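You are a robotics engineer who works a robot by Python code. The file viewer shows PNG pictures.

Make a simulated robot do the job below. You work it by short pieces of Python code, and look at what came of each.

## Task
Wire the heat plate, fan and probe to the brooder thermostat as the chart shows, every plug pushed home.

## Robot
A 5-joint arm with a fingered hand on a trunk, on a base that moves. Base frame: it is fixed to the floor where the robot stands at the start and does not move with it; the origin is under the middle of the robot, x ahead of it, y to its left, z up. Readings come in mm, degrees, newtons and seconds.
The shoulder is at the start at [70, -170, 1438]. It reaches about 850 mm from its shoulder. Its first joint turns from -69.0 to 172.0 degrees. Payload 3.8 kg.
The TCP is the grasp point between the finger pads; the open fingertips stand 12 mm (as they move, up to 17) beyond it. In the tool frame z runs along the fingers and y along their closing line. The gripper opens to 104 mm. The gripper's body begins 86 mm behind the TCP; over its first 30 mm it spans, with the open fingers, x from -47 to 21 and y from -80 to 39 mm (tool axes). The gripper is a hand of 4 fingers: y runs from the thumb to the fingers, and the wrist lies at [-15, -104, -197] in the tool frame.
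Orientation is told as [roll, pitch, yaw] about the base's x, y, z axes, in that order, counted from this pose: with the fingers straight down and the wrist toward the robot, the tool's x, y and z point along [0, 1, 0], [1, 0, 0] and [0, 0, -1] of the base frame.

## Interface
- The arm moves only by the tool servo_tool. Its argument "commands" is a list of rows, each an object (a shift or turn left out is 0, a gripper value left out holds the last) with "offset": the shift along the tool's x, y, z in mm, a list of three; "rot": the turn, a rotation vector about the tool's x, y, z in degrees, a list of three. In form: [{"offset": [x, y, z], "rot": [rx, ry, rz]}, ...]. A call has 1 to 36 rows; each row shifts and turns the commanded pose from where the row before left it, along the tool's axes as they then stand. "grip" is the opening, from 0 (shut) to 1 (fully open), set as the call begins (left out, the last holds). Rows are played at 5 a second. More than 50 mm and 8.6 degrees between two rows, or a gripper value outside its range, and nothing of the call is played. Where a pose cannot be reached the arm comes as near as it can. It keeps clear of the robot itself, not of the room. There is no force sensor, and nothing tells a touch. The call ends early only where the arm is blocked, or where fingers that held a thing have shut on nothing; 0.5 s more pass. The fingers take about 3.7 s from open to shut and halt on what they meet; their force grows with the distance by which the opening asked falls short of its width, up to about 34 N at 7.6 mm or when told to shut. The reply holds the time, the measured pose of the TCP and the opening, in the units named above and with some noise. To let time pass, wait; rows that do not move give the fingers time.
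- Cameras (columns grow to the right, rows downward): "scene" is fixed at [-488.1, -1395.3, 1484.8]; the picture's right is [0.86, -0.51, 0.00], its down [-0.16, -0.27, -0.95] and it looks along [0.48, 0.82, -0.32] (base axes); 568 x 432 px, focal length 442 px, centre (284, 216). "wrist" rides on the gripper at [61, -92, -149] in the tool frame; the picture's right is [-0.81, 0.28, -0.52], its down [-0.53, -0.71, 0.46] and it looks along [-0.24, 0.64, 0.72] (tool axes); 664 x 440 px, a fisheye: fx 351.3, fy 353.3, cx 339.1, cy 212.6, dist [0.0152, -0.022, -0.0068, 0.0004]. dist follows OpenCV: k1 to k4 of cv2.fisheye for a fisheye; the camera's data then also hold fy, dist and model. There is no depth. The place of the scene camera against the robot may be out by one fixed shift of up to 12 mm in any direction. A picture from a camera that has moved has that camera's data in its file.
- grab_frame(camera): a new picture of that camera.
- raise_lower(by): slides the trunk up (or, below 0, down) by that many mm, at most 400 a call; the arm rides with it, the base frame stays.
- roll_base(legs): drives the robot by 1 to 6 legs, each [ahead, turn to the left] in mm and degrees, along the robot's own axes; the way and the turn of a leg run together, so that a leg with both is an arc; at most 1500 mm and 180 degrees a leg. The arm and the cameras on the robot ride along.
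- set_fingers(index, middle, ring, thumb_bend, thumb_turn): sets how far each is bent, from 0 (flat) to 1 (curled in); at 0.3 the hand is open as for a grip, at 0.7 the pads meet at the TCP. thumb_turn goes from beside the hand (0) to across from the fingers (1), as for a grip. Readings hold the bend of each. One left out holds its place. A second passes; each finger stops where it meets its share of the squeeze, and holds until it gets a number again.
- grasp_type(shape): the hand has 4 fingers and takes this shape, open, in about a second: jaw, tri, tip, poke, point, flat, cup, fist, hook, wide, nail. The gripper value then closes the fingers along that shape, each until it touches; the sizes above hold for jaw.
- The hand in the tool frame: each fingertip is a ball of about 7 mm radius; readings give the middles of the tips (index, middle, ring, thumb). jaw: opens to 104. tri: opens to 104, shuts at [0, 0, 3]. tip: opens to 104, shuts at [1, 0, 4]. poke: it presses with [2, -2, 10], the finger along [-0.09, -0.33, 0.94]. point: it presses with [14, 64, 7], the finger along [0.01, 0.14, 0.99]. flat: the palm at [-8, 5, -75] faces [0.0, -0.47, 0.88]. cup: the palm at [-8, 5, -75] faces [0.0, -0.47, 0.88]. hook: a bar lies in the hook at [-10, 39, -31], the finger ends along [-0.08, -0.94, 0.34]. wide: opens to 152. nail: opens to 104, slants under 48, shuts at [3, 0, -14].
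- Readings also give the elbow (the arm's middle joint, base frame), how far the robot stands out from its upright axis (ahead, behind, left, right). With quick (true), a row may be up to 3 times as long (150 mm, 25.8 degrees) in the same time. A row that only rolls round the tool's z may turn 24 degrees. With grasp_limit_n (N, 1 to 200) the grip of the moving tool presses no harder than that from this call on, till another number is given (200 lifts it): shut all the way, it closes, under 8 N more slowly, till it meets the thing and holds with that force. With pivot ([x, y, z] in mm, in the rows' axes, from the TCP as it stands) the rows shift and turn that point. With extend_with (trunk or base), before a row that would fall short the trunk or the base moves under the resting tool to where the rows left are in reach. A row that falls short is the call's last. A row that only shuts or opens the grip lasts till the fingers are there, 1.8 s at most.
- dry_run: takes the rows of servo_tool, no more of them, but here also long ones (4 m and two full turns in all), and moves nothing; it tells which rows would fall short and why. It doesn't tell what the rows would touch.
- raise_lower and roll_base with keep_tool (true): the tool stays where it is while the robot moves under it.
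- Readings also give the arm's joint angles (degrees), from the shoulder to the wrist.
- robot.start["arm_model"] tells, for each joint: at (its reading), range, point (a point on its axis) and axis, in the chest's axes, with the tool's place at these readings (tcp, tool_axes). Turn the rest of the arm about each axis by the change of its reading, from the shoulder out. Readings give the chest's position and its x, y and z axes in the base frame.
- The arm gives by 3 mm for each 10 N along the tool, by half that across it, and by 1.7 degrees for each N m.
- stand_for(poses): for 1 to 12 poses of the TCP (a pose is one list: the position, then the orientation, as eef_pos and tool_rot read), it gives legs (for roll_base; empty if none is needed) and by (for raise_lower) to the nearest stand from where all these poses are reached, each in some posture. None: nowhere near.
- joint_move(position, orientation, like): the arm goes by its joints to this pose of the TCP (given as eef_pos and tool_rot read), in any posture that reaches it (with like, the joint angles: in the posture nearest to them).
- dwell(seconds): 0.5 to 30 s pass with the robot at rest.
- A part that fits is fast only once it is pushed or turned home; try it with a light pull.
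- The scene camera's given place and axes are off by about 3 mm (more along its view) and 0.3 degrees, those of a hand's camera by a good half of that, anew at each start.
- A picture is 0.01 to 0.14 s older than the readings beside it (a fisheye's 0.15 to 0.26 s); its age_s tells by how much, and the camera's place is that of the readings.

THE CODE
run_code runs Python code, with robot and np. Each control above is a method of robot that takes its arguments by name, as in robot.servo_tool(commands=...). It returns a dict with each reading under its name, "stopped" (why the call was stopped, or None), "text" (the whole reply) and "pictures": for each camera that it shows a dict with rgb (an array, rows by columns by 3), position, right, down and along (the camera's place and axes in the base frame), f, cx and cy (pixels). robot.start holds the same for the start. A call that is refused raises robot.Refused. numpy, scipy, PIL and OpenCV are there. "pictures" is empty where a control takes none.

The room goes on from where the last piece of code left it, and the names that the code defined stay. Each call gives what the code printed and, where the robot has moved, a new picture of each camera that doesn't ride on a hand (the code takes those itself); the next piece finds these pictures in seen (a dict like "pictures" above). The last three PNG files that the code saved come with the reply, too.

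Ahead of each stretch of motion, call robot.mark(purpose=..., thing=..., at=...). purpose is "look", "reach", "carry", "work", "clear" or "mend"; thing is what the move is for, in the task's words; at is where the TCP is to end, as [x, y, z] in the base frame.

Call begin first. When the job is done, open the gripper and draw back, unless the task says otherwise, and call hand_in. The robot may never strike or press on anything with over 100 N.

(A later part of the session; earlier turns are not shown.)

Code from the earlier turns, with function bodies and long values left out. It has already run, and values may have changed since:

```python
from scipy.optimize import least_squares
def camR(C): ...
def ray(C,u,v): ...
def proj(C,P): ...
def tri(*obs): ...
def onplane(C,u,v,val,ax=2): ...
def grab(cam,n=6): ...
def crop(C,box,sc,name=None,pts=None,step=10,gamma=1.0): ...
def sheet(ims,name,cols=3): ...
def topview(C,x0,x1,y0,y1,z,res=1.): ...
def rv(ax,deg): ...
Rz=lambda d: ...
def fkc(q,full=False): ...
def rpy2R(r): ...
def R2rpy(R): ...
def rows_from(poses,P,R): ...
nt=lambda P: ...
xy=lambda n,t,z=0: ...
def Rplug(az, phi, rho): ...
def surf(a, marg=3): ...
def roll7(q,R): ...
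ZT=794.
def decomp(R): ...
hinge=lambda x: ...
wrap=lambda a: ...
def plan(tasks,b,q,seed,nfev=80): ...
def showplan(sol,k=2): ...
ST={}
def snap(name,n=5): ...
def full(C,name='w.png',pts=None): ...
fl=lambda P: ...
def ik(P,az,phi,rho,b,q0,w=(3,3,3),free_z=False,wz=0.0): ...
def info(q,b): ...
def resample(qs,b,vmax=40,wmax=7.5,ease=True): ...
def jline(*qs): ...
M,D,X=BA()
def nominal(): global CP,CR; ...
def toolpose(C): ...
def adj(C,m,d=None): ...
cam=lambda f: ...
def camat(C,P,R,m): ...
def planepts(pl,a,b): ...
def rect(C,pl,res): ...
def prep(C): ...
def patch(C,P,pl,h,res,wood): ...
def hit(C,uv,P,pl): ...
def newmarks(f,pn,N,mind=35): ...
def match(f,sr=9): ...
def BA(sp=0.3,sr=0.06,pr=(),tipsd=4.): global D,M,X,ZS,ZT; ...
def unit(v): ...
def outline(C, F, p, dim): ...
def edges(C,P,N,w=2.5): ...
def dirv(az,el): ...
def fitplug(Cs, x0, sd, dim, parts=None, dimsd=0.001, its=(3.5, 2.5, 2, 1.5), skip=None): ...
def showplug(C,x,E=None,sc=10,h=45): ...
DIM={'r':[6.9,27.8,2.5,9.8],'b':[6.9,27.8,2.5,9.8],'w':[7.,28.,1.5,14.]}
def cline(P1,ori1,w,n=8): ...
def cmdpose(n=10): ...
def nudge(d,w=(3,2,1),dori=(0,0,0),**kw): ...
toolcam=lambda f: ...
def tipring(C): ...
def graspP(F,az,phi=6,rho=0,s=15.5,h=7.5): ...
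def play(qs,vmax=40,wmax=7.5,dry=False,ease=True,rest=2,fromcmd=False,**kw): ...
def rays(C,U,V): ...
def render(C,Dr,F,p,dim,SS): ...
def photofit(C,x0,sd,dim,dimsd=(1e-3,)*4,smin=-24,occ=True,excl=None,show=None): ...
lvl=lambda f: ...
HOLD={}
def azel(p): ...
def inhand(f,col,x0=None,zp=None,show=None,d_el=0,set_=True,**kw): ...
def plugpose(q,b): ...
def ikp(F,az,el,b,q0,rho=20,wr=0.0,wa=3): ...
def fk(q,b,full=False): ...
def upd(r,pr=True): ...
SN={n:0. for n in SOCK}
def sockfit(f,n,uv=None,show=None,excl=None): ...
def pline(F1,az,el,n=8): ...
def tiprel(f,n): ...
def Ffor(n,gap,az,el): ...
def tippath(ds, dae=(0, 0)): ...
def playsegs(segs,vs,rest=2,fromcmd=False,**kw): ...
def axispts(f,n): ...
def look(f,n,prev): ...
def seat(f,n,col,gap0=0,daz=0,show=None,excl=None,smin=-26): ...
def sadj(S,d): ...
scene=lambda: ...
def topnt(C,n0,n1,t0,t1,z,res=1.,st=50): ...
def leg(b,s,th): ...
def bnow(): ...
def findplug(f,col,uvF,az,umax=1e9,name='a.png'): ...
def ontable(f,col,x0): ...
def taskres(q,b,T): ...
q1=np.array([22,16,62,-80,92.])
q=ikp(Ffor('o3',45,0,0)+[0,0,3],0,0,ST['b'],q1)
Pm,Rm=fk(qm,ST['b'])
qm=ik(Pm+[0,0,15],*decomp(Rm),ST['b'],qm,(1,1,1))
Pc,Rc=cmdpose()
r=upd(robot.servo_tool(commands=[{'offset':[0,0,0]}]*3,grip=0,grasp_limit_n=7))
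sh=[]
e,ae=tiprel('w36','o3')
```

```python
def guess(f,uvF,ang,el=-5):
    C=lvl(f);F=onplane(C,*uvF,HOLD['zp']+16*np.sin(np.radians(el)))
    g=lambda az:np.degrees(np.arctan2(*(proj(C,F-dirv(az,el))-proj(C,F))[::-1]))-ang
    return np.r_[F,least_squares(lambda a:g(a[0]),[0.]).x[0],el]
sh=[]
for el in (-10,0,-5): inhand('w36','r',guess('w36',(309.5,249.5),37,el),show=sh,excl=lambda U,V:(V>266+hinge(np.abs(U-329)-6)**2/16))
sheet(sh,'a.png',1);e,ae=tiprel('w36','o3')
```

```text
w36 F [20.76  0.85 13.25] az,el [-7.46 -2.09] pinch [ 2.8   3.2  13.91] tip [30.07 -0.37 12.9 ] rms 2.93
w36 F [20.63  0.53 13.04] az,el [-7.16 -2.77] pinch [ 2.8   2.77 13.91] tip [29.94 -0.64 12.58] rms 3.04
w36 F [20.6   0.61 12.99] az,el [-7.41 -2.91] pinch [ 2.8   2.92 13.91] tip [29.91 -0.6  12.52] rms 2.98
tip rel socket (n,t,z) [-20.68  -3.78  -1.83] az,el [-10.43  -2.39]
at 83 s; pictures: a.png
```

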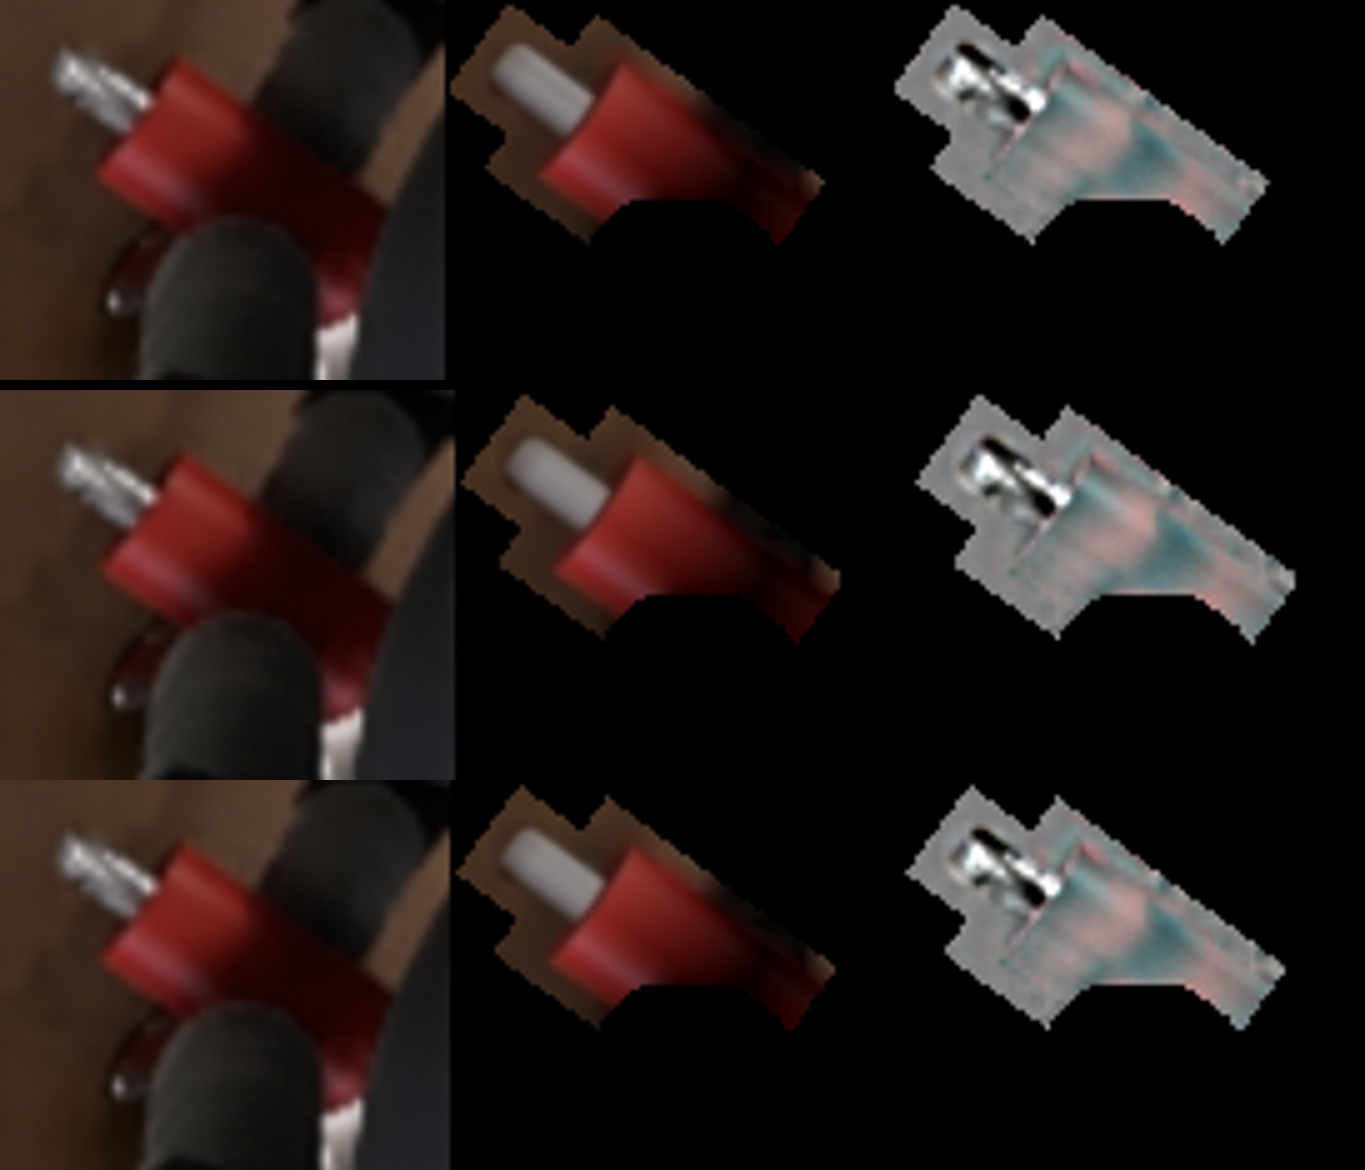

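```python
EX=lambda U,V:(V>266+hinge(np.abs(U-329)-6)**2/16)
inhand('w36','r',zp=13.0,excl=EX);e,ae=tiprel('w36','o3')
r=playsegs(tippath([(-12-e[0],-e[1],-e[2])],(-1.5-ae[0],2.5-ae[1])),[4])
snap('w37');print(match('w37'));BA(pr=['o3'])
sh=[];inhand('w37','r',show=sh,excl=EX);sheet([crop(cam('w37'),(255,190,395,330),6,gamma=.7,pts=proj(cam('w37'),X['o3']))]+sh,'a.png',1);e,ae=tiprel('w37','o3')
```

```text
w36 F [20.33 -0.   12.1 ] az,el [-7.64 -2.91] pinch [ 2.8   2.35 13.  ] tip [29.63 -1.25 11.62] rms 3.0
tip rel socket (n,t,z) [-20.93  -4.06  -2.9 ] az,el [-10.65  -2.47]
t 83.9 stop: None | nt [975.5   48.42 830.6 ] az,phi,rho [ 7.9  8.3 18.7] w 8.8 q [ 16.6  18.7  62.1 -72.   89.4] base [ 420.34  342.04 1416.8 ] 7.89 [-0.01 -0.78] | err [ 1.2  -1.05 -0.11] [-0.03 -0.05 -0.05]
  rows 5 miss nt [1.42 0.78 0.13] tips [2.8, 10.3, -13.8] [4.7, -12.5, -15.3]
3
chi2 252 dof 667 mount [-1.46 -0.6  -0.73  0.01  0.07 -0.09] ZT,ZS [800.16 845.23] sd [0.36 0.3  0.95 0.05 0.04 0.05 0.98 1.  ] tips [-0.1  -1.02] last D [-0.89  0.31 -0.02  0.01  0.01 -0.15]
  o3 [1014.54   45.11  845.14] [[0.0, -0.0], [0.0, -0.1], [0.0, 0.0], [-0.0, -0.0], [-0.0, 0.0], [0.0, -0.0]]
w37 F [19.3   0.23 11.65] az,el [-3.24 -4.68] pinch [ 2.8   1.17 13.  ] tip [28.66 -0.3  10.88] rms 2.14
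tip rel socket (n,t,z) [-12.45   1.85  -0.1 ] az,el [3.53 2.39]
at 84 s; pictures: scene, a.png
```

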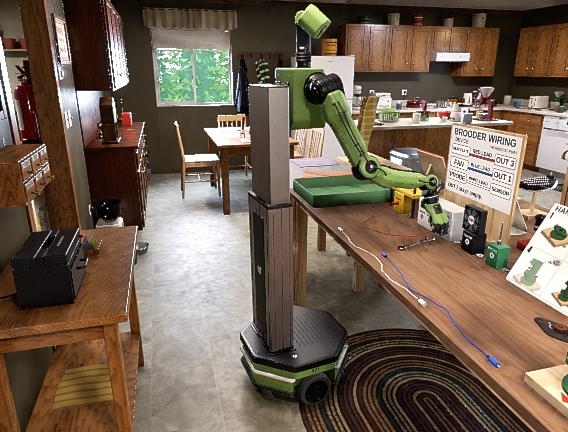

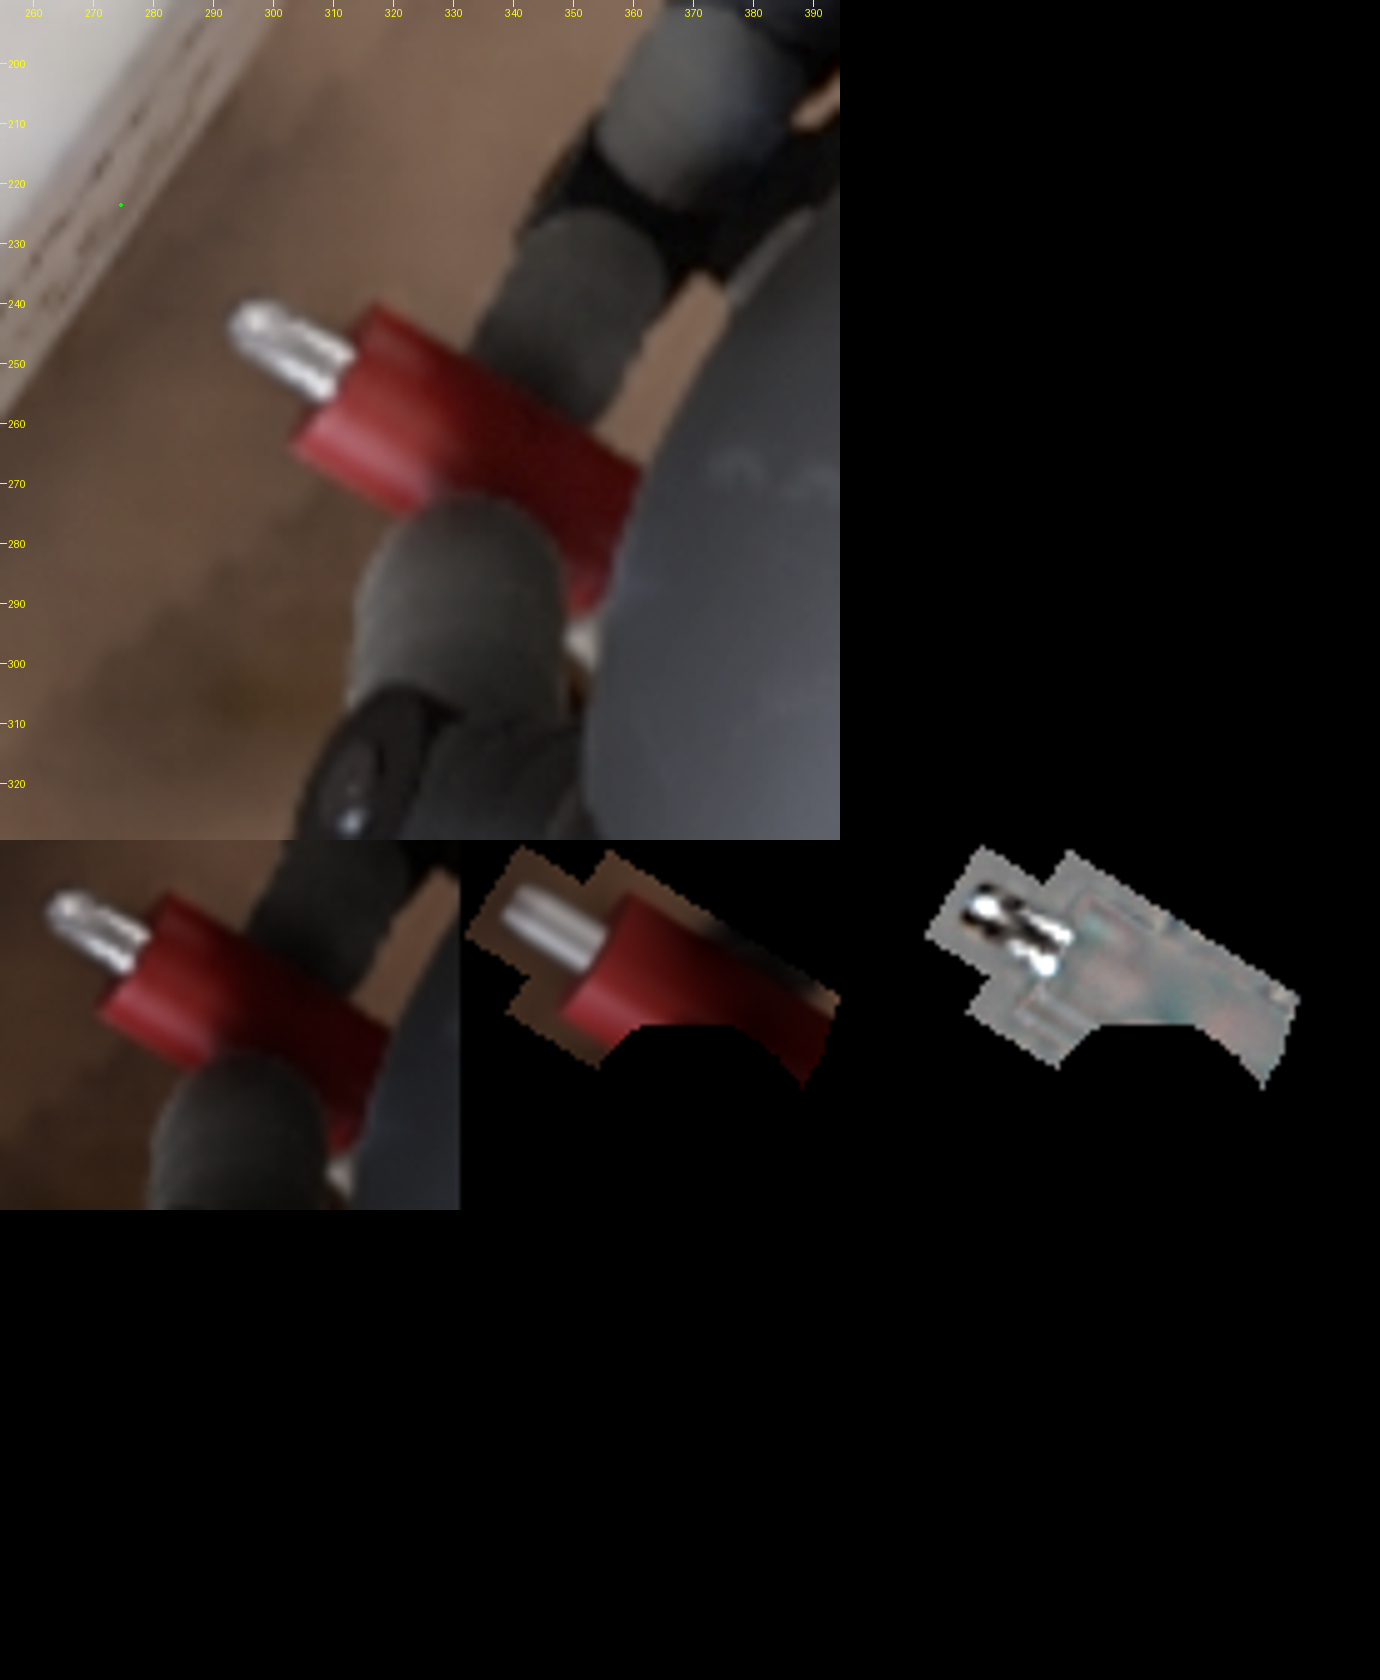

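```python
robot.mark(purpose='work',thing='red plug into OUT 3',at=fl(ST['P']+xy(22,-2,0)))
r=playsegs(tippath([(9,-1.8,-.2),(20,-1.8,-.2)],(-1.5,0)),[4.5,2.2])
look('w38','o3','w37')
```

```text
t 86.2 stop: None | nt [991.69  47.98 830.  ] az,phi,rho [ 6.1  7.9 19.7] w 8.8 q [ 21.3  18.3  54.9 -70.2  89.6] base [ 420.06  341.55 1416.6 ] 7.87 [-0.01 -0.82] | err [0.28 0.17 0.53] [ 0.   -0.   -0.04]
  rows 10 miss nt [-3.84  0.44 -0.45] tips [2.9, 10.5, -12.3] [3.3, -12.6, -15.2]
3
chi2 251 dof 673 mount [-1.44 -0.59 -0.74  0.01  0.07 -0.09] ZT,ZS [800.16 845.22] sd [0.36 0.3  0.95 0.05 0.04 0.05 0.98 1.  ] tips [-0.1  -1.01] last D [ 0.06 -0.16  0.13 -0.02  0.01  0.02]
  o3 [1014.5    45.12  845.14] [[0.0, -0.0], [0.0, -0.1], [0.0, -0.0], [-0.0, -0.0], [-0.0, 0.0], [0.0, -0.0]]
tip rel socket (n,t,z) [ 4.23 -0.1  -1.56] az,el [2.03 1.94]
lag [4.36 0.2  0.69]
at 86 s; pictures: scene, a.png
```

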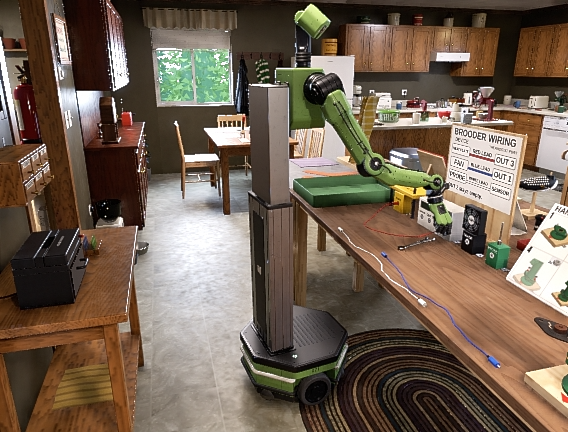

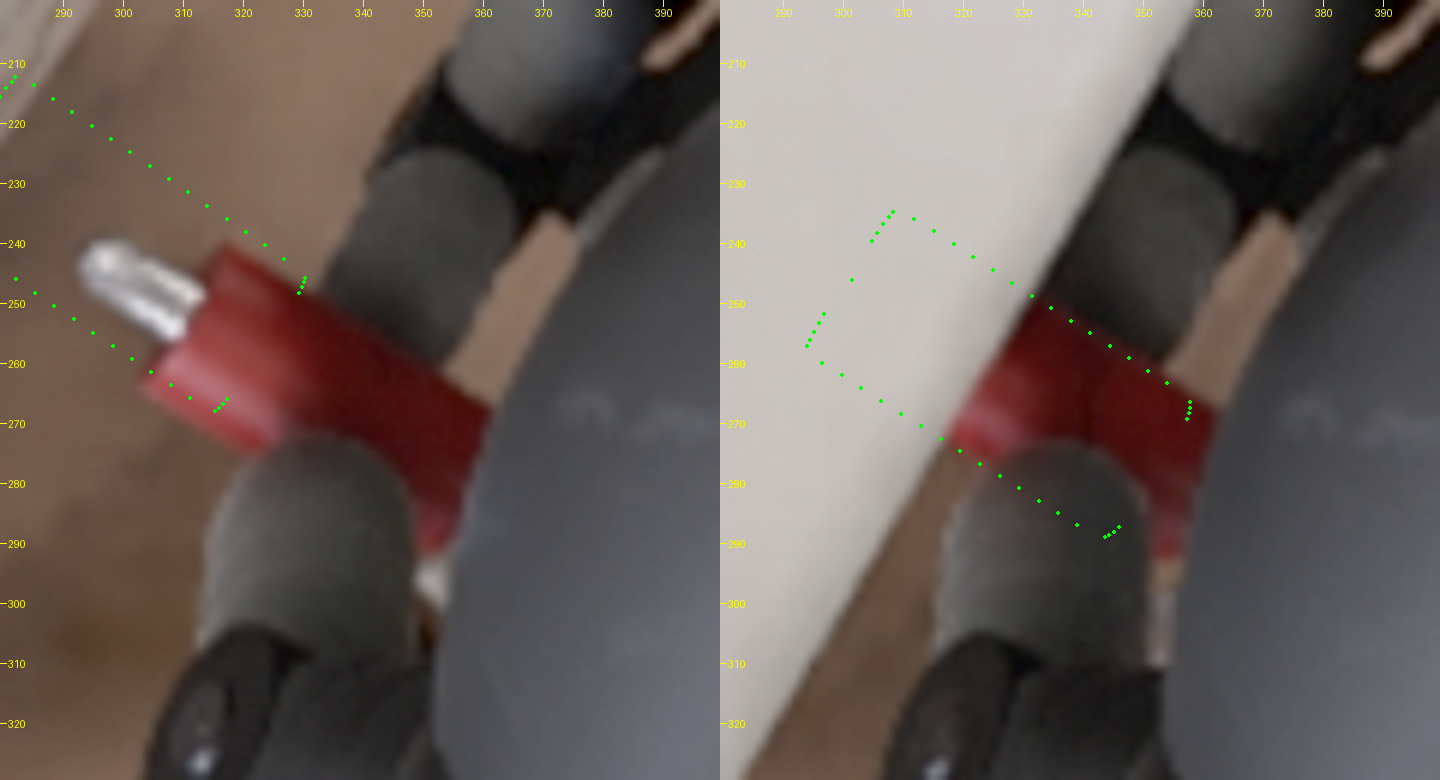

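```python
r=playsegs(tippath([(3,0,1.2),(13,0.6,2.2)]),[2.,2.],grip=0,grasp_limit_n=12)
look('w39','o3','w38')
```

```text
t 88.3 stop: None | nt [1001.42   46.5   833.6 ] az,phi,rho [ 6.1  7.9 20.1] w 7.3 q [ 23.9  18.2  51.6 -69.4  89. ] base [ 417.94  340.97 1415.2 ] 7.88 [ 0.   -0.87] | err [-0.12 -0.89  1.46] [0.06 0.07 0.06]
  rows 10 miss nt [-3.26 -2.19  1.37] tips [3.8, 10.6, -13.1] [0.2, -11.9, -14.7]
3
chi2 252 dof 679 mount [-1.45 -0.59 -0.74  0.01  0.07 -0.09] ZT,ZS [800.15 845.22] sd [0.36 0.3  0.95 0.05 0.04 0.05 0.98 1.  ] tips [-0.11 -1.02] last D [-0.04  0.06 -0.06  0.01 -0.   -0.  ]
  o3 [1014.51   45.12  845.13] [[0.0, -0.0], [0.0, -0.1], [0.0, 0.0], [-0.0, -0.0], [-0.0, 0.0], [0.0, -0.0]]
tip rel socket (n,t,z) [14.28 -0.78  2.06] az,el [1.93 1.92]
lag [ 7.49  1.6  -0.31]
at 88 s; pictures: scene, a.png
```

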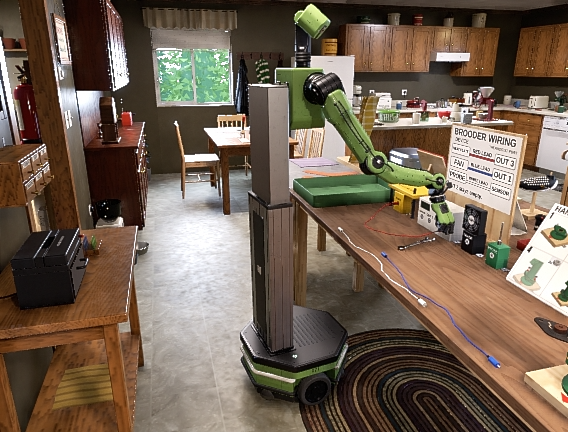

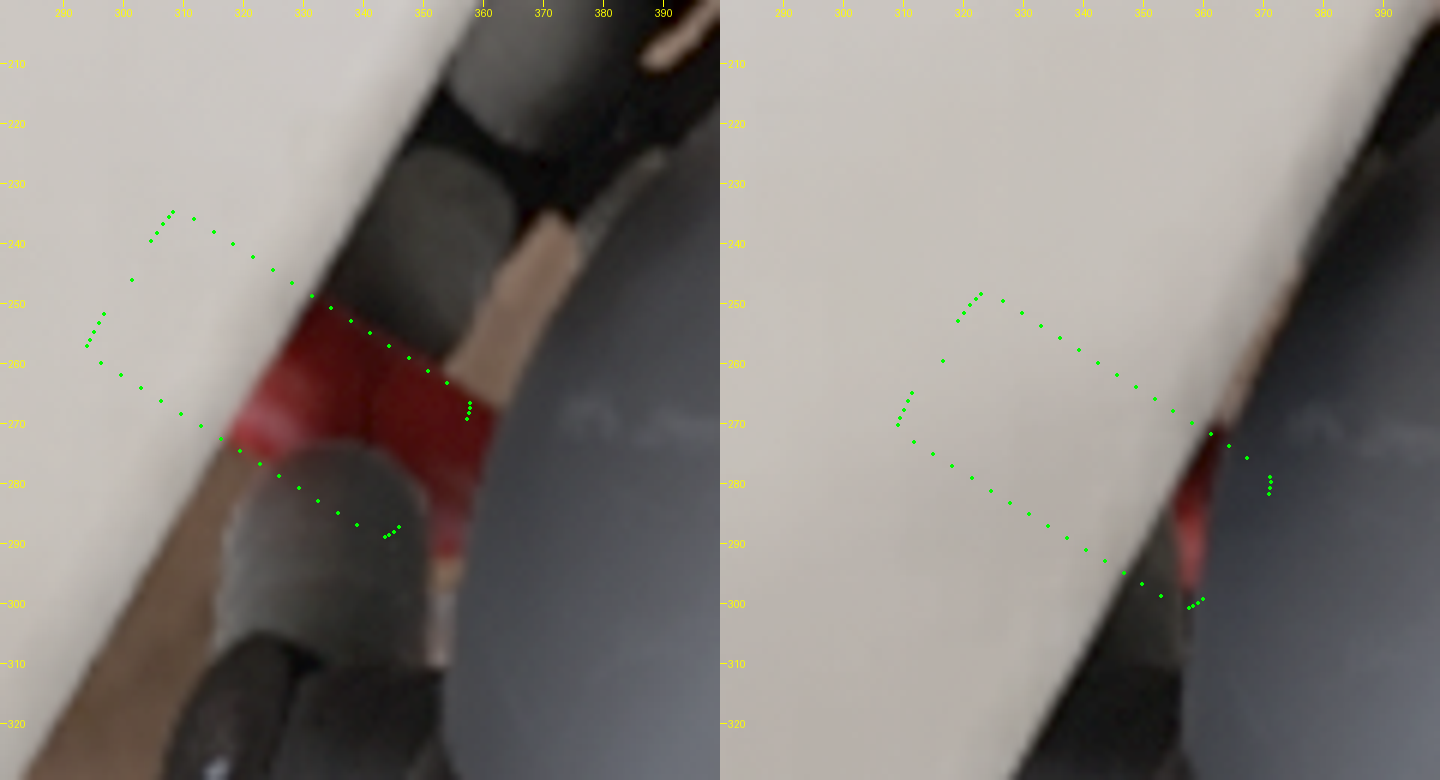

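```python
robot.mark(purpose='clear',thing='red plug in OUT 3',at=fl(ST['P']+xy(-28,0,0)))
r=playsegs(tippath([(-6,-1,0)]),[4],rest=2,grip=0.26)
r=playsegs(tippath([(-26,0,0)]),[9])
snap('w40');print(match('w40'));BA(pr=['o3']);tiprel('w40','o3')
def seatview(f,n,name='a.png'):
    C=cam(f);u=proj(C,X[n]);sheet([crop(C,(u[0]-20,u[1]-35,u[0]+100,u[1]+85),6,gamma=.7,pts=p_) for p_ in (None,axispts(f,n))],name)
seatview('w40','o3')
```

```text
t 89.6 stop: None | nt [1000.88   46.97  835.  ] az,phi,rho [ 6.3  8.1 19.7] w 27.5 q [ 22.9  18.3  53.4 -70.   89.1] base [ 421.34  341.8  1417.2 ] 7.91 [-0.02 -0.78] | err [-0.62 -1.05  0.32] [-0.1  -0.01 -0.04]
  rows 4 miss nt [5.45 1.54 1.42] tips [1.8, 21.1, -14.4] [0.6, -20.7, -14.4]
t 90.9 stop: None | nt [976.6   46.65 833.4 ] az,phi,rho [ 6.2  7.9 18.9] w 26.9 q [ 17.3  18.9  61.8 -73.2  90.6] base [ 421.44  341.82 1417.2 ] 7.89 [-0.02 -0.77] | err [-0.27  0.61 -1.4 ] [ 0.1  -0.04  0.03]
  rows 5 miss nt [ 1.71 -0.1  -1.55] tips [1.8, 21.1, -14.4] [2.2, -20.7, -15.1]
3
chi2 253 dof 685 mount [-1.46 -0.59 -0.73  0.01  0.07 -0.09] ZT,ZS [800.15 845.22] sd [0.36 0.3  0.95 0.05 0.04 0.04 0.98 1.  ] tips [-0.11 -1.02] last D [-0.04  0.01  0.01 -0.    0.   -0.01]
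  o3 [1014.52   45.12  845.13] [[0.0, -0.0], [0.0, -0.1], [0.0, 0.0], [-0.0, -0.0], [-0.0, 0.0], [0.0, -0.0]]
tip rel socket (n,t,z) [-10.7   -0.83   3.27] az,el [2.09 1.99]
at 91 s; pictures: scene, a.png
```

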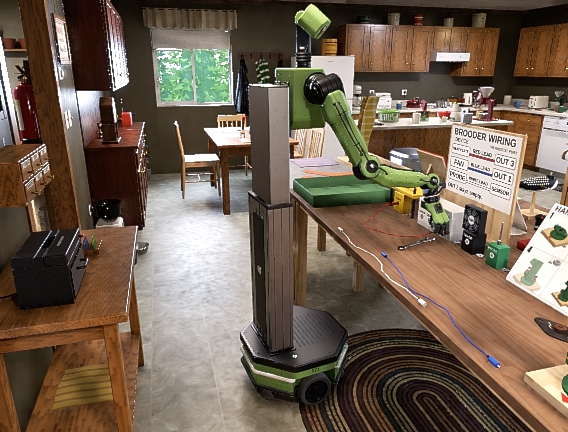

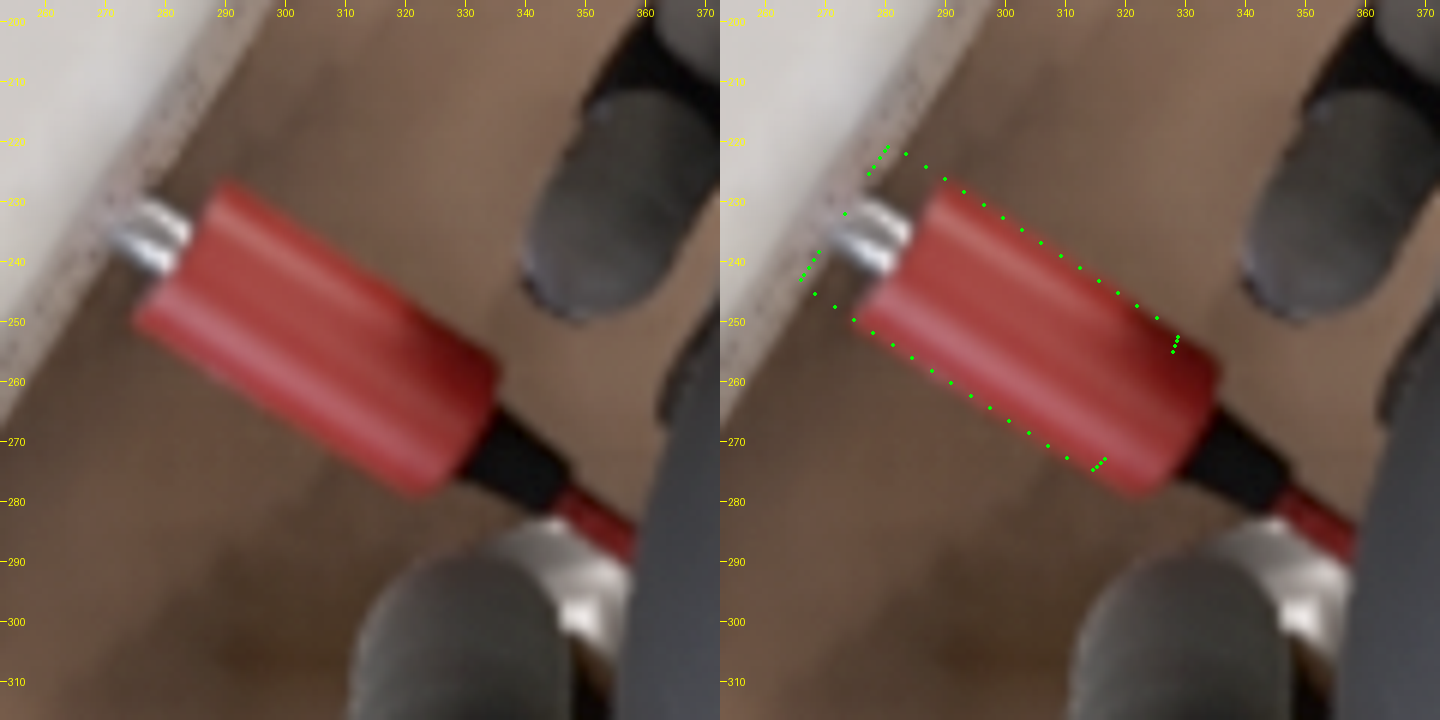

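```python
PC=np.array([2.8,-1.3,-14.3])
def shoulder(f,n,col,gap0=4.5):
    x=seat(f,n,col,gap0);C=cam(f);T=x[:3]-dirv(x[3],0)*(DIM[col][1]+5.3);d=nt(T-(C['Pt']+C['Rt']@PC));print('shift',d);return d
def seatlook(f,n,prev):
    snap(f);print(match(f));BA();Pc,Rc=cmdpose();lag=nt(Pc-cam(f)['Pt']);print('lag',lag,'pinch rel',nt(cam(f)['Pt']+cam(f)['Rt']@PC-X[n]))
    sheet([crop(cam(g),(255,190,375,330),6,gamma=.6,pts=axispts(g,n)) for g in [prev,f]],'a.png');return lag
d=shoulder('w40','o3','r')
robot.mark(purpose='work',thing='red plug into OUT 3',at=fl(ST['P']+xy(4,0,0)))
r=playsegs(tippath([d]),[7],rest=4,grip=0,grasp_limit_n=13)
snap('w41');match('w41');BA()
r=playsegs(tippath([(14,1.8,0.5)]),[2.5])
lag=seatlook('w42','o3','w41')
```

```text
w40 o3 front of body rel. socket [-4.63  0.02  0.01] az 0.47477295666794816 rms 0.31490533950571087
shift [-1.13  1.83 -3.63]
t 92.4 stop: None | nt [974.3   47.89 829.3 ] az,phi,rho [ 6.1  7.8 19.1] w 5.3 q [ 17.1  18.6  61.3 -72.6  90.7] base [ 421.13  341.43 1417.1 ] 7.88 [-0.   -0.79] | err [-0.31 -0.54 -0.76] [ 0.01  0.01 -0.06]
  rows 5 miss nt [-1.18 -0.64 -0.48] tips [4.2, 6.7, -14.3] [3.8, -12.6, -15.6]
chi2 253 dof 695 mount [-1.44 -0.59 -0.73  0.01  0.07 -0.09] ZT,ZS [800.13 845.19] sd [0.36 0.3  0.95 0.05 0.04 0.04 0.98 1.  ] tips [-0.08 -1.02] last D [ 0.12 -0.17  0.18 -0.03  0.01  0.02]
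t 94.2 stop: None | nt [975.92  48.02 827.  ] az,phi,rho [ 5.7  7.7 19.7] w 0.9 q [ 18.8  18.3  57.9 -71.3  90.6] base [ 415.92  341.14 1417.2 ] 7.86 [-0.01 -0.97] | err [ 0.34 -0.58  0.09] [ 0.12 -0.08  0.03]
  rows 8 miss nt [-12.37  -1.8   -2.83] tips [3.8, 5.4, -13.4] [1.5, -9.4, -15.7]
6
chi2 253 dof 707 mount [-1.42 -0.59 -0.74  0.    0.07 -0.09] ZT,ZS [800.13 845.19] sd [0.35 0.3  0.95 0.05 0.04 0.04 0.98 1.  ] tips [-0.07 -1.01] last D [ 0.13 -0.13  0.08 -0.01 -0.01  0.01]
lag [13.55  3.25  2.88] pinch rel [-36.96  -0.89  -4.05]
at 94 s; pictures: scene, a.png
```

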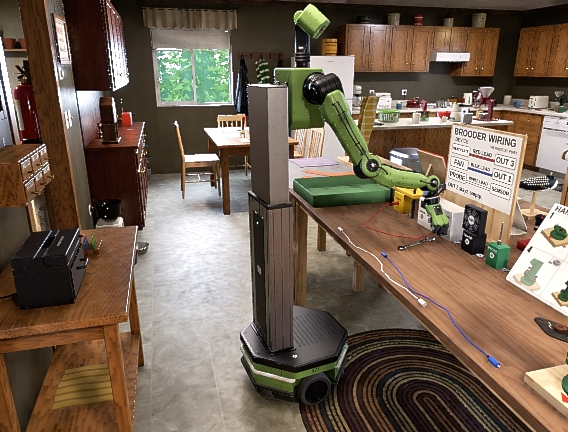

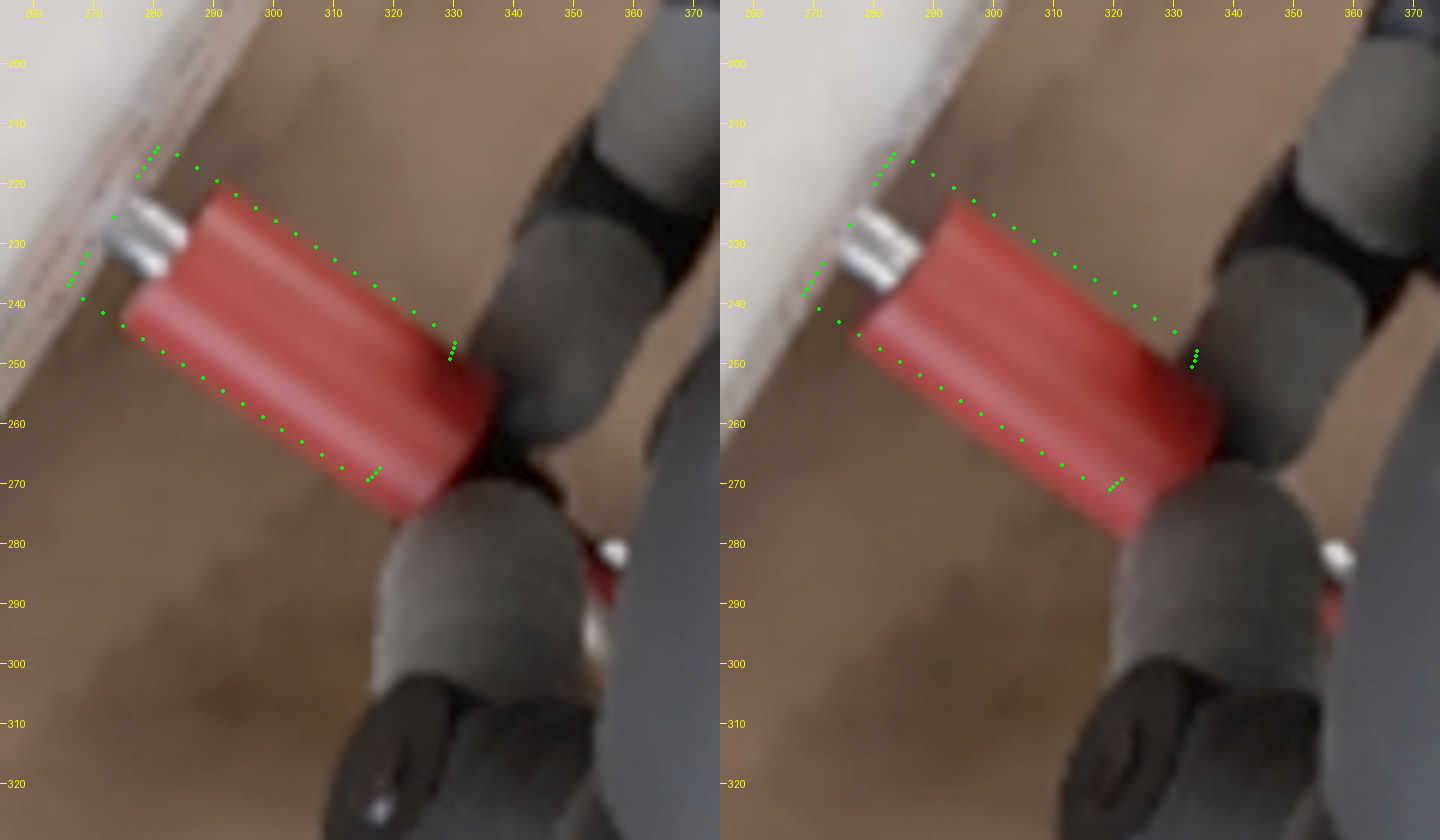

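```python
r=playsegs(tippath([(0,-0.8,4.2)]),[1.2])
lag=seatlook('w43','o3','w42')
```

```text
t 95.5 stop: None | nt [976.48  47.86 829.8 ] az,phi,rho [ 5.6  7.6 19.6] w 0.5 q [ 18.8  18.4  58.5 -72.   90.6] base [ 416.32  340.84 1417.2 ] 7.88 [ 0.01 -0.96] | err [ 0.04 -0.35  0.13] [ 0.09 -0.08  0.01]
  rows 6 miss nt [ 0.56  0.69 -1.39] tips [4.1, 6.9, -11.8] [1.5, -9.4, -15.7]
5
chi2 253 dof 717 mount [-1.43 -0.59 -0.73  0.    0.07 -0.09] ZT,ZS [800.13 845.19] sd [0.35 0.3  0.95 0.05 0.04 0.04 0.98 1.  ] tips [-0.07 -1.02] last D [-0.04  0.01  0.02 -0.01  0.   -0.  ]
lag [12.82  2.72  5.26] pinch rel [-36.44  -1.04  -1.8 ]
at 96 s; pictures: scene, a.png
```

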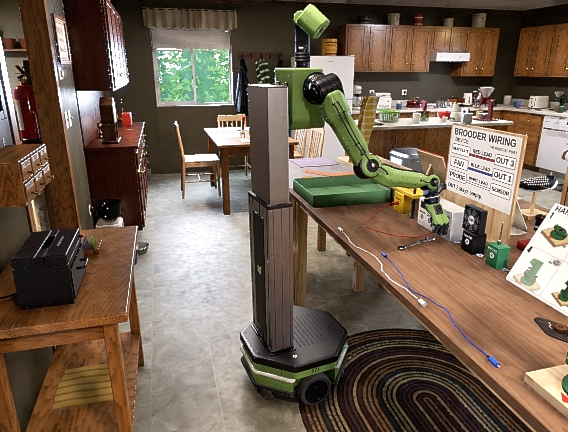

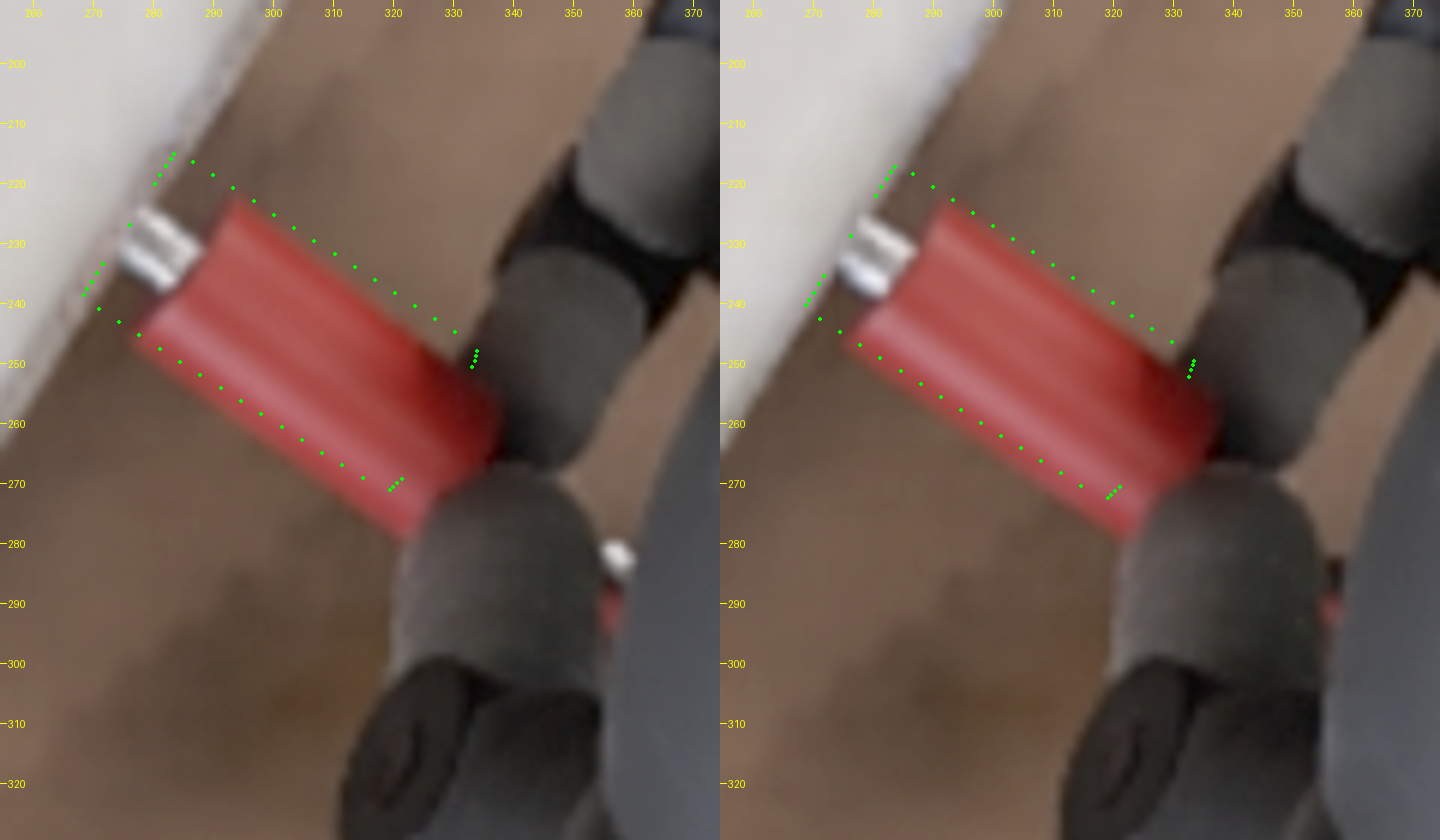

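```python
for f in ['w25','w26','w27']: print(f,nt(cam(f)['Pt']+cam(f)['Rt']@PC-X['heat']))
r=playsegs(tippath([(0,-2.2,3.)]),[1.2])
lag=seatlook('w44','o3','w43')
```

```text
w25 [-37.35  -2.13  -0.46]
w26 [-33.05   0.4   -0.4 ]
w27 [-34.5   -1.99   0.63]
t 96.8 stop: None | nt [979.4   47.42 832.9 ] az,phi,rho [ 5.6  7.5 19.3] w 0.0 q [ 18.9  18.6  59.3 -72.8  90.5] base [ 419.54  341.2  1417.1 ] 7.91 [-0.01 -0.88] | err [-1.61  0.51 -1.17] [ 0.02  0.03 -0.01]
  rows 6 miss nt [2.92 1.81 0.11] tips [4.1, 6.9, -11.8] [2.5, -10.0, -15.7]
3
chi2 255 dof 723 mount [-1.44 -0.59 -0.72  0.    0.07 -0.09] ZT,ZS [800.12 845.18] sd [0.35 0.3  0.95 0.05 0.04 0.04 0.98 1.  ] tips [-0.07 -1.03] last D [-0.16  0.11 -0.01  0.    0.   -0.04]
lag [10.07  0.83  4.04] pinch rel [-33.63  -1.63   2.38]
at 97 s; pictures: scene, a.png
```

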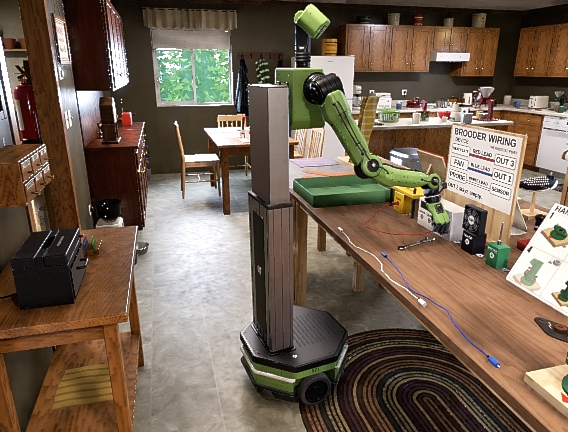

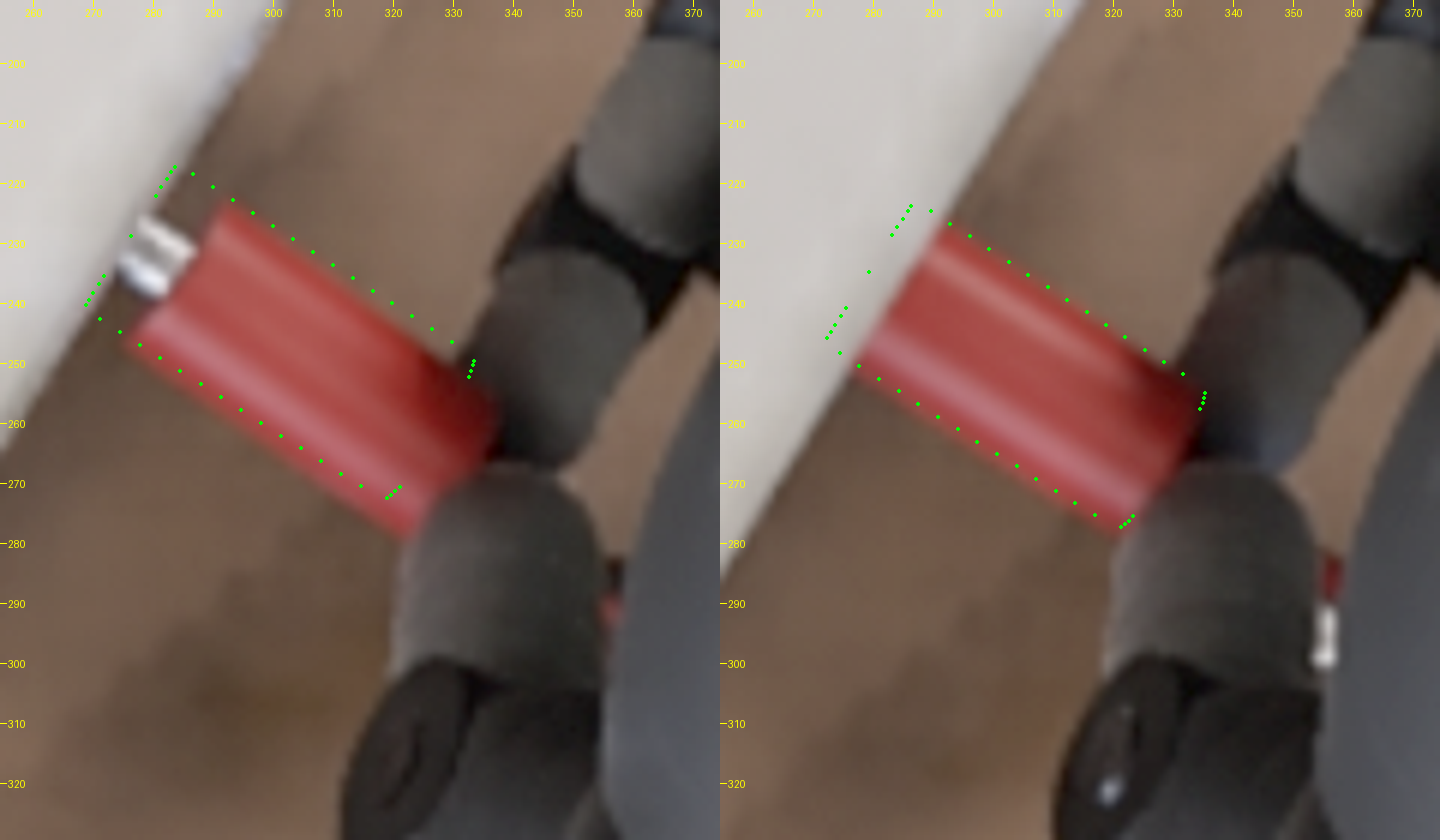

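```python
r=playsegs(tippath([(1.5,0,-1.5),(-lag[0]-3,-lag[1],-lag[2]-1.2)]),[4,4])
lag=seatlook('w45','o3','w44')
```

```text
t 98.3 stop: None | nt [977.63  46.31 831.8 ] az,phi,rho [ 5.9  8.1 19. ] w 0.0 q [ 17.5  18.8  61.2 -72.7  91. ] base [ 422.44  340.44 1417.3 ] 7.93 [-0.   -0.75] | err [-1.28  0.89 -1.27] [ 0.03 -0.01 -0.  ]
  rows 7 miss nt [11.29 -0.2   4.15] tips [3.4, 5.7, -12.6] [3.8, -9.9, -16.1]
3
chi2 255 dof 729 mount [-1.44 -0.58 -0.72  0.    0.07 -0.09] ZT,ZS [800.11 845.17] sd [0.35 0.3  0.95 0.05 0.04 0.04 0.98 1.  ] tips [-0.07 -1.03] last D [-0.05 -0.01  0.06 -0.01  0.01 -0.01]
lag [-1.33  0.48  0.32] pinch rel [-35.08  -2.16   0.9 ]
at 98 s; pictures: scene, a.png
```

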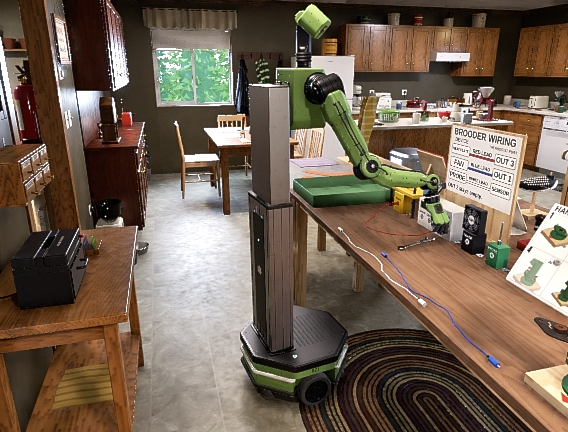

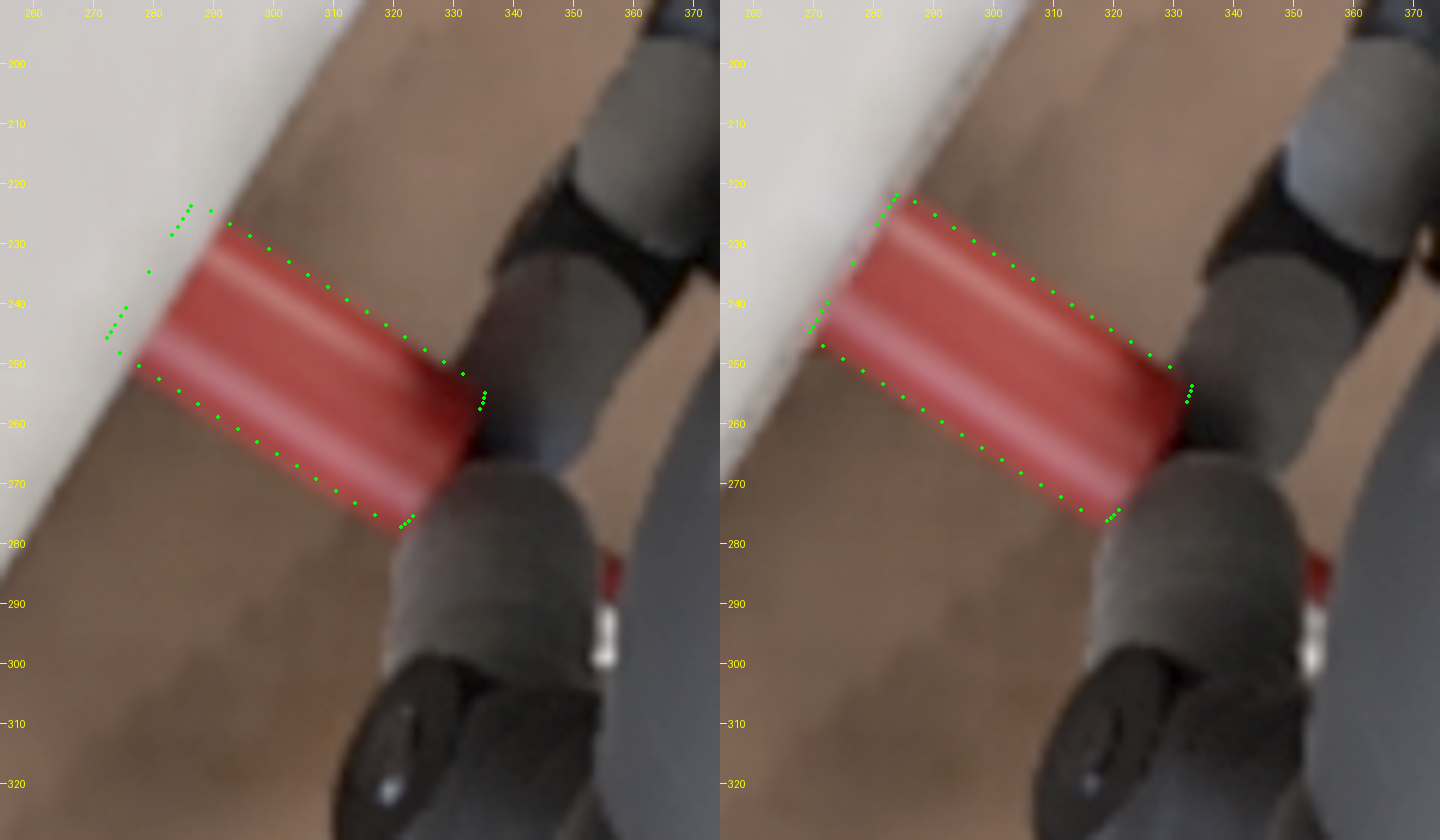

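```python
def release(thing,f,n):
    robot.mark(purpose='clear',thing=thing,at=fl(ST['P']+xy(-35,8,45)))
    r=upd(robot.servo_tool(commands=[{'offset':[0,0,0]}],grip=0.25))
    r=playsegs(tippath([(-8,7,22),(-35,8,45)]),[10,15])
    snap(f);print(match(f));BA();seatview(f,n)
release('red plug in OUT 3','w46','o3');full(cam('w46'))
S=scene();topnt(S,580,1040,-800,520,ZT+4,.9,50).save('b.png')
tasks=[('bL','g',679,-60,84,14),('o1','i',985,165,3,10),('bR','g',680,-400,-100,14),('fan','i',985,-100,3,10)]
o=showplan([plan(tasks,bnow(),ST['q'],sd) for sd in range(8)],3)
```

```text
t 100.2 stop: None | nt [976.38  45.97 832.6 ] az,phi,rho [ 5.9  8.1 19. ] w 26.6 q [ 17.5  18.8  61.  -72.7  90.9] base [ 421.98  341.35 1417.1 ] 7.89 [-0.02 -0.78] | err [-1.2   0.46  0.47] [ 0.01 -0.2   0.  ]
t 102.7 stop: None | nt [940.37  54.78 877.1 ] az,phi,rho [ 5.9  8.1 17.1] w 26.6 q [  8.6  20.3  82.4 -85.4  93.5] base [ 421.79  341.3  1417.1 ] 7.89 [-0.02 -0.78] | err [-1.61  0.25  0.08] [ 0.03  0.03 -0.02]
  rows 9 miss nt [-1.02  1.26 -0.4 ] tips [1.7, 19.7, -14.0] [1.6, -20.3, -15.3]
6
chi2 275 dof 741 mount [-1.41 -0.67 -0.7   0.    0.07 -0.08] ZT,ZS [800.03 845.11] sd [0.35 0.3  0.94 0.05 0.04 0.04 0.98 1.  ] tips [ 0.06 -1.14] last D [ 1.31 -0.02 -0.12  0.02 -0.03  0.04]
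[np.float64(27.3), np.float64(27.3), np.float64(41.5), np.float64(63.7), np.float64(517.5), np.float64(518.1), np.float64(518.3), np.float64(519.0)]
27.320277646777186
  bL [ 2.82 14.44] [ 440.24  342.5  1470.48] 22 [-41.64  33.69  51.8   26.41  63.9 ] [84.03 14.03  0.24]
  o1 [-167.73    7.96] [ 290.03  268.19 1316.89] 30 [ 29.62  24.24  60.32 -89.37 109.97] [ 3.02 10.07 17.84]
  bR [158.79 -43.39] [ 443.31  291.39 1212.18] -13 [  38.31   41.19   38.18 -107.67  146.56] [-99.71  14.27   1.31]
  fan [-47.19   6.95] [ 396.81  299.26 1262.49] -6 [ 37.85  16.25  61.98 -88.13  77.08] [ 3.   10.   21.19]
41.53240692120356
  bL [-467.18   50.48] [  58.87   94.53 1429.01] 58 [-29.24  44.42  53.43  -4.2   98.49] [84.   13.99  0.17]
  o1 [316.54 -42.27] [ 305.17  281.82 1291.21] 16 [ 36.8   12.69  59.76 -90.14 101.47] [ 3.04 10.08 28.  ]
  bR [139.75 -29.42] [ 443.34  285.22 1221.42] -13 [  37.54   40.25   38.43 -107.37  147.43] [-99.75  14.24   1.16]
  fan [-35.44   7.4 ] [ 408.42  291.12 1276.63] -6 [ 34.43  16.07  65.24 -88.1   78.21] [ 3. 10. 21.]
63.682819109547594
  bL [  2.61 -20.19] [ 440.12  341.66 1238.47] -12 [-54.87  84.28 115.18 -10.17  87.48] [83.99 13.99  0.02]
  o1 [ 0.15 20.76] [ 440.27  341.66 1365.73] 8 [ 14.09  10.12  81.93 -88.75  99.02] [ 3.01 10.02 28.  ]
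  bR [ 13.36 -19.53] [ 453.56  341.36 1144.33] -11 [  43.8    49.33   35.14 -108.09  139.47] [-99.23  14.85   2.71]
  fan [-32.73   0.95] [ 421.39  347.37 1247.57] -10 [ 39.04  17.    62.39 -88.23  72.46] [ 3.   10.   19.63]
at 103 s; pictures: scene, a.png, w.png, b.png
```

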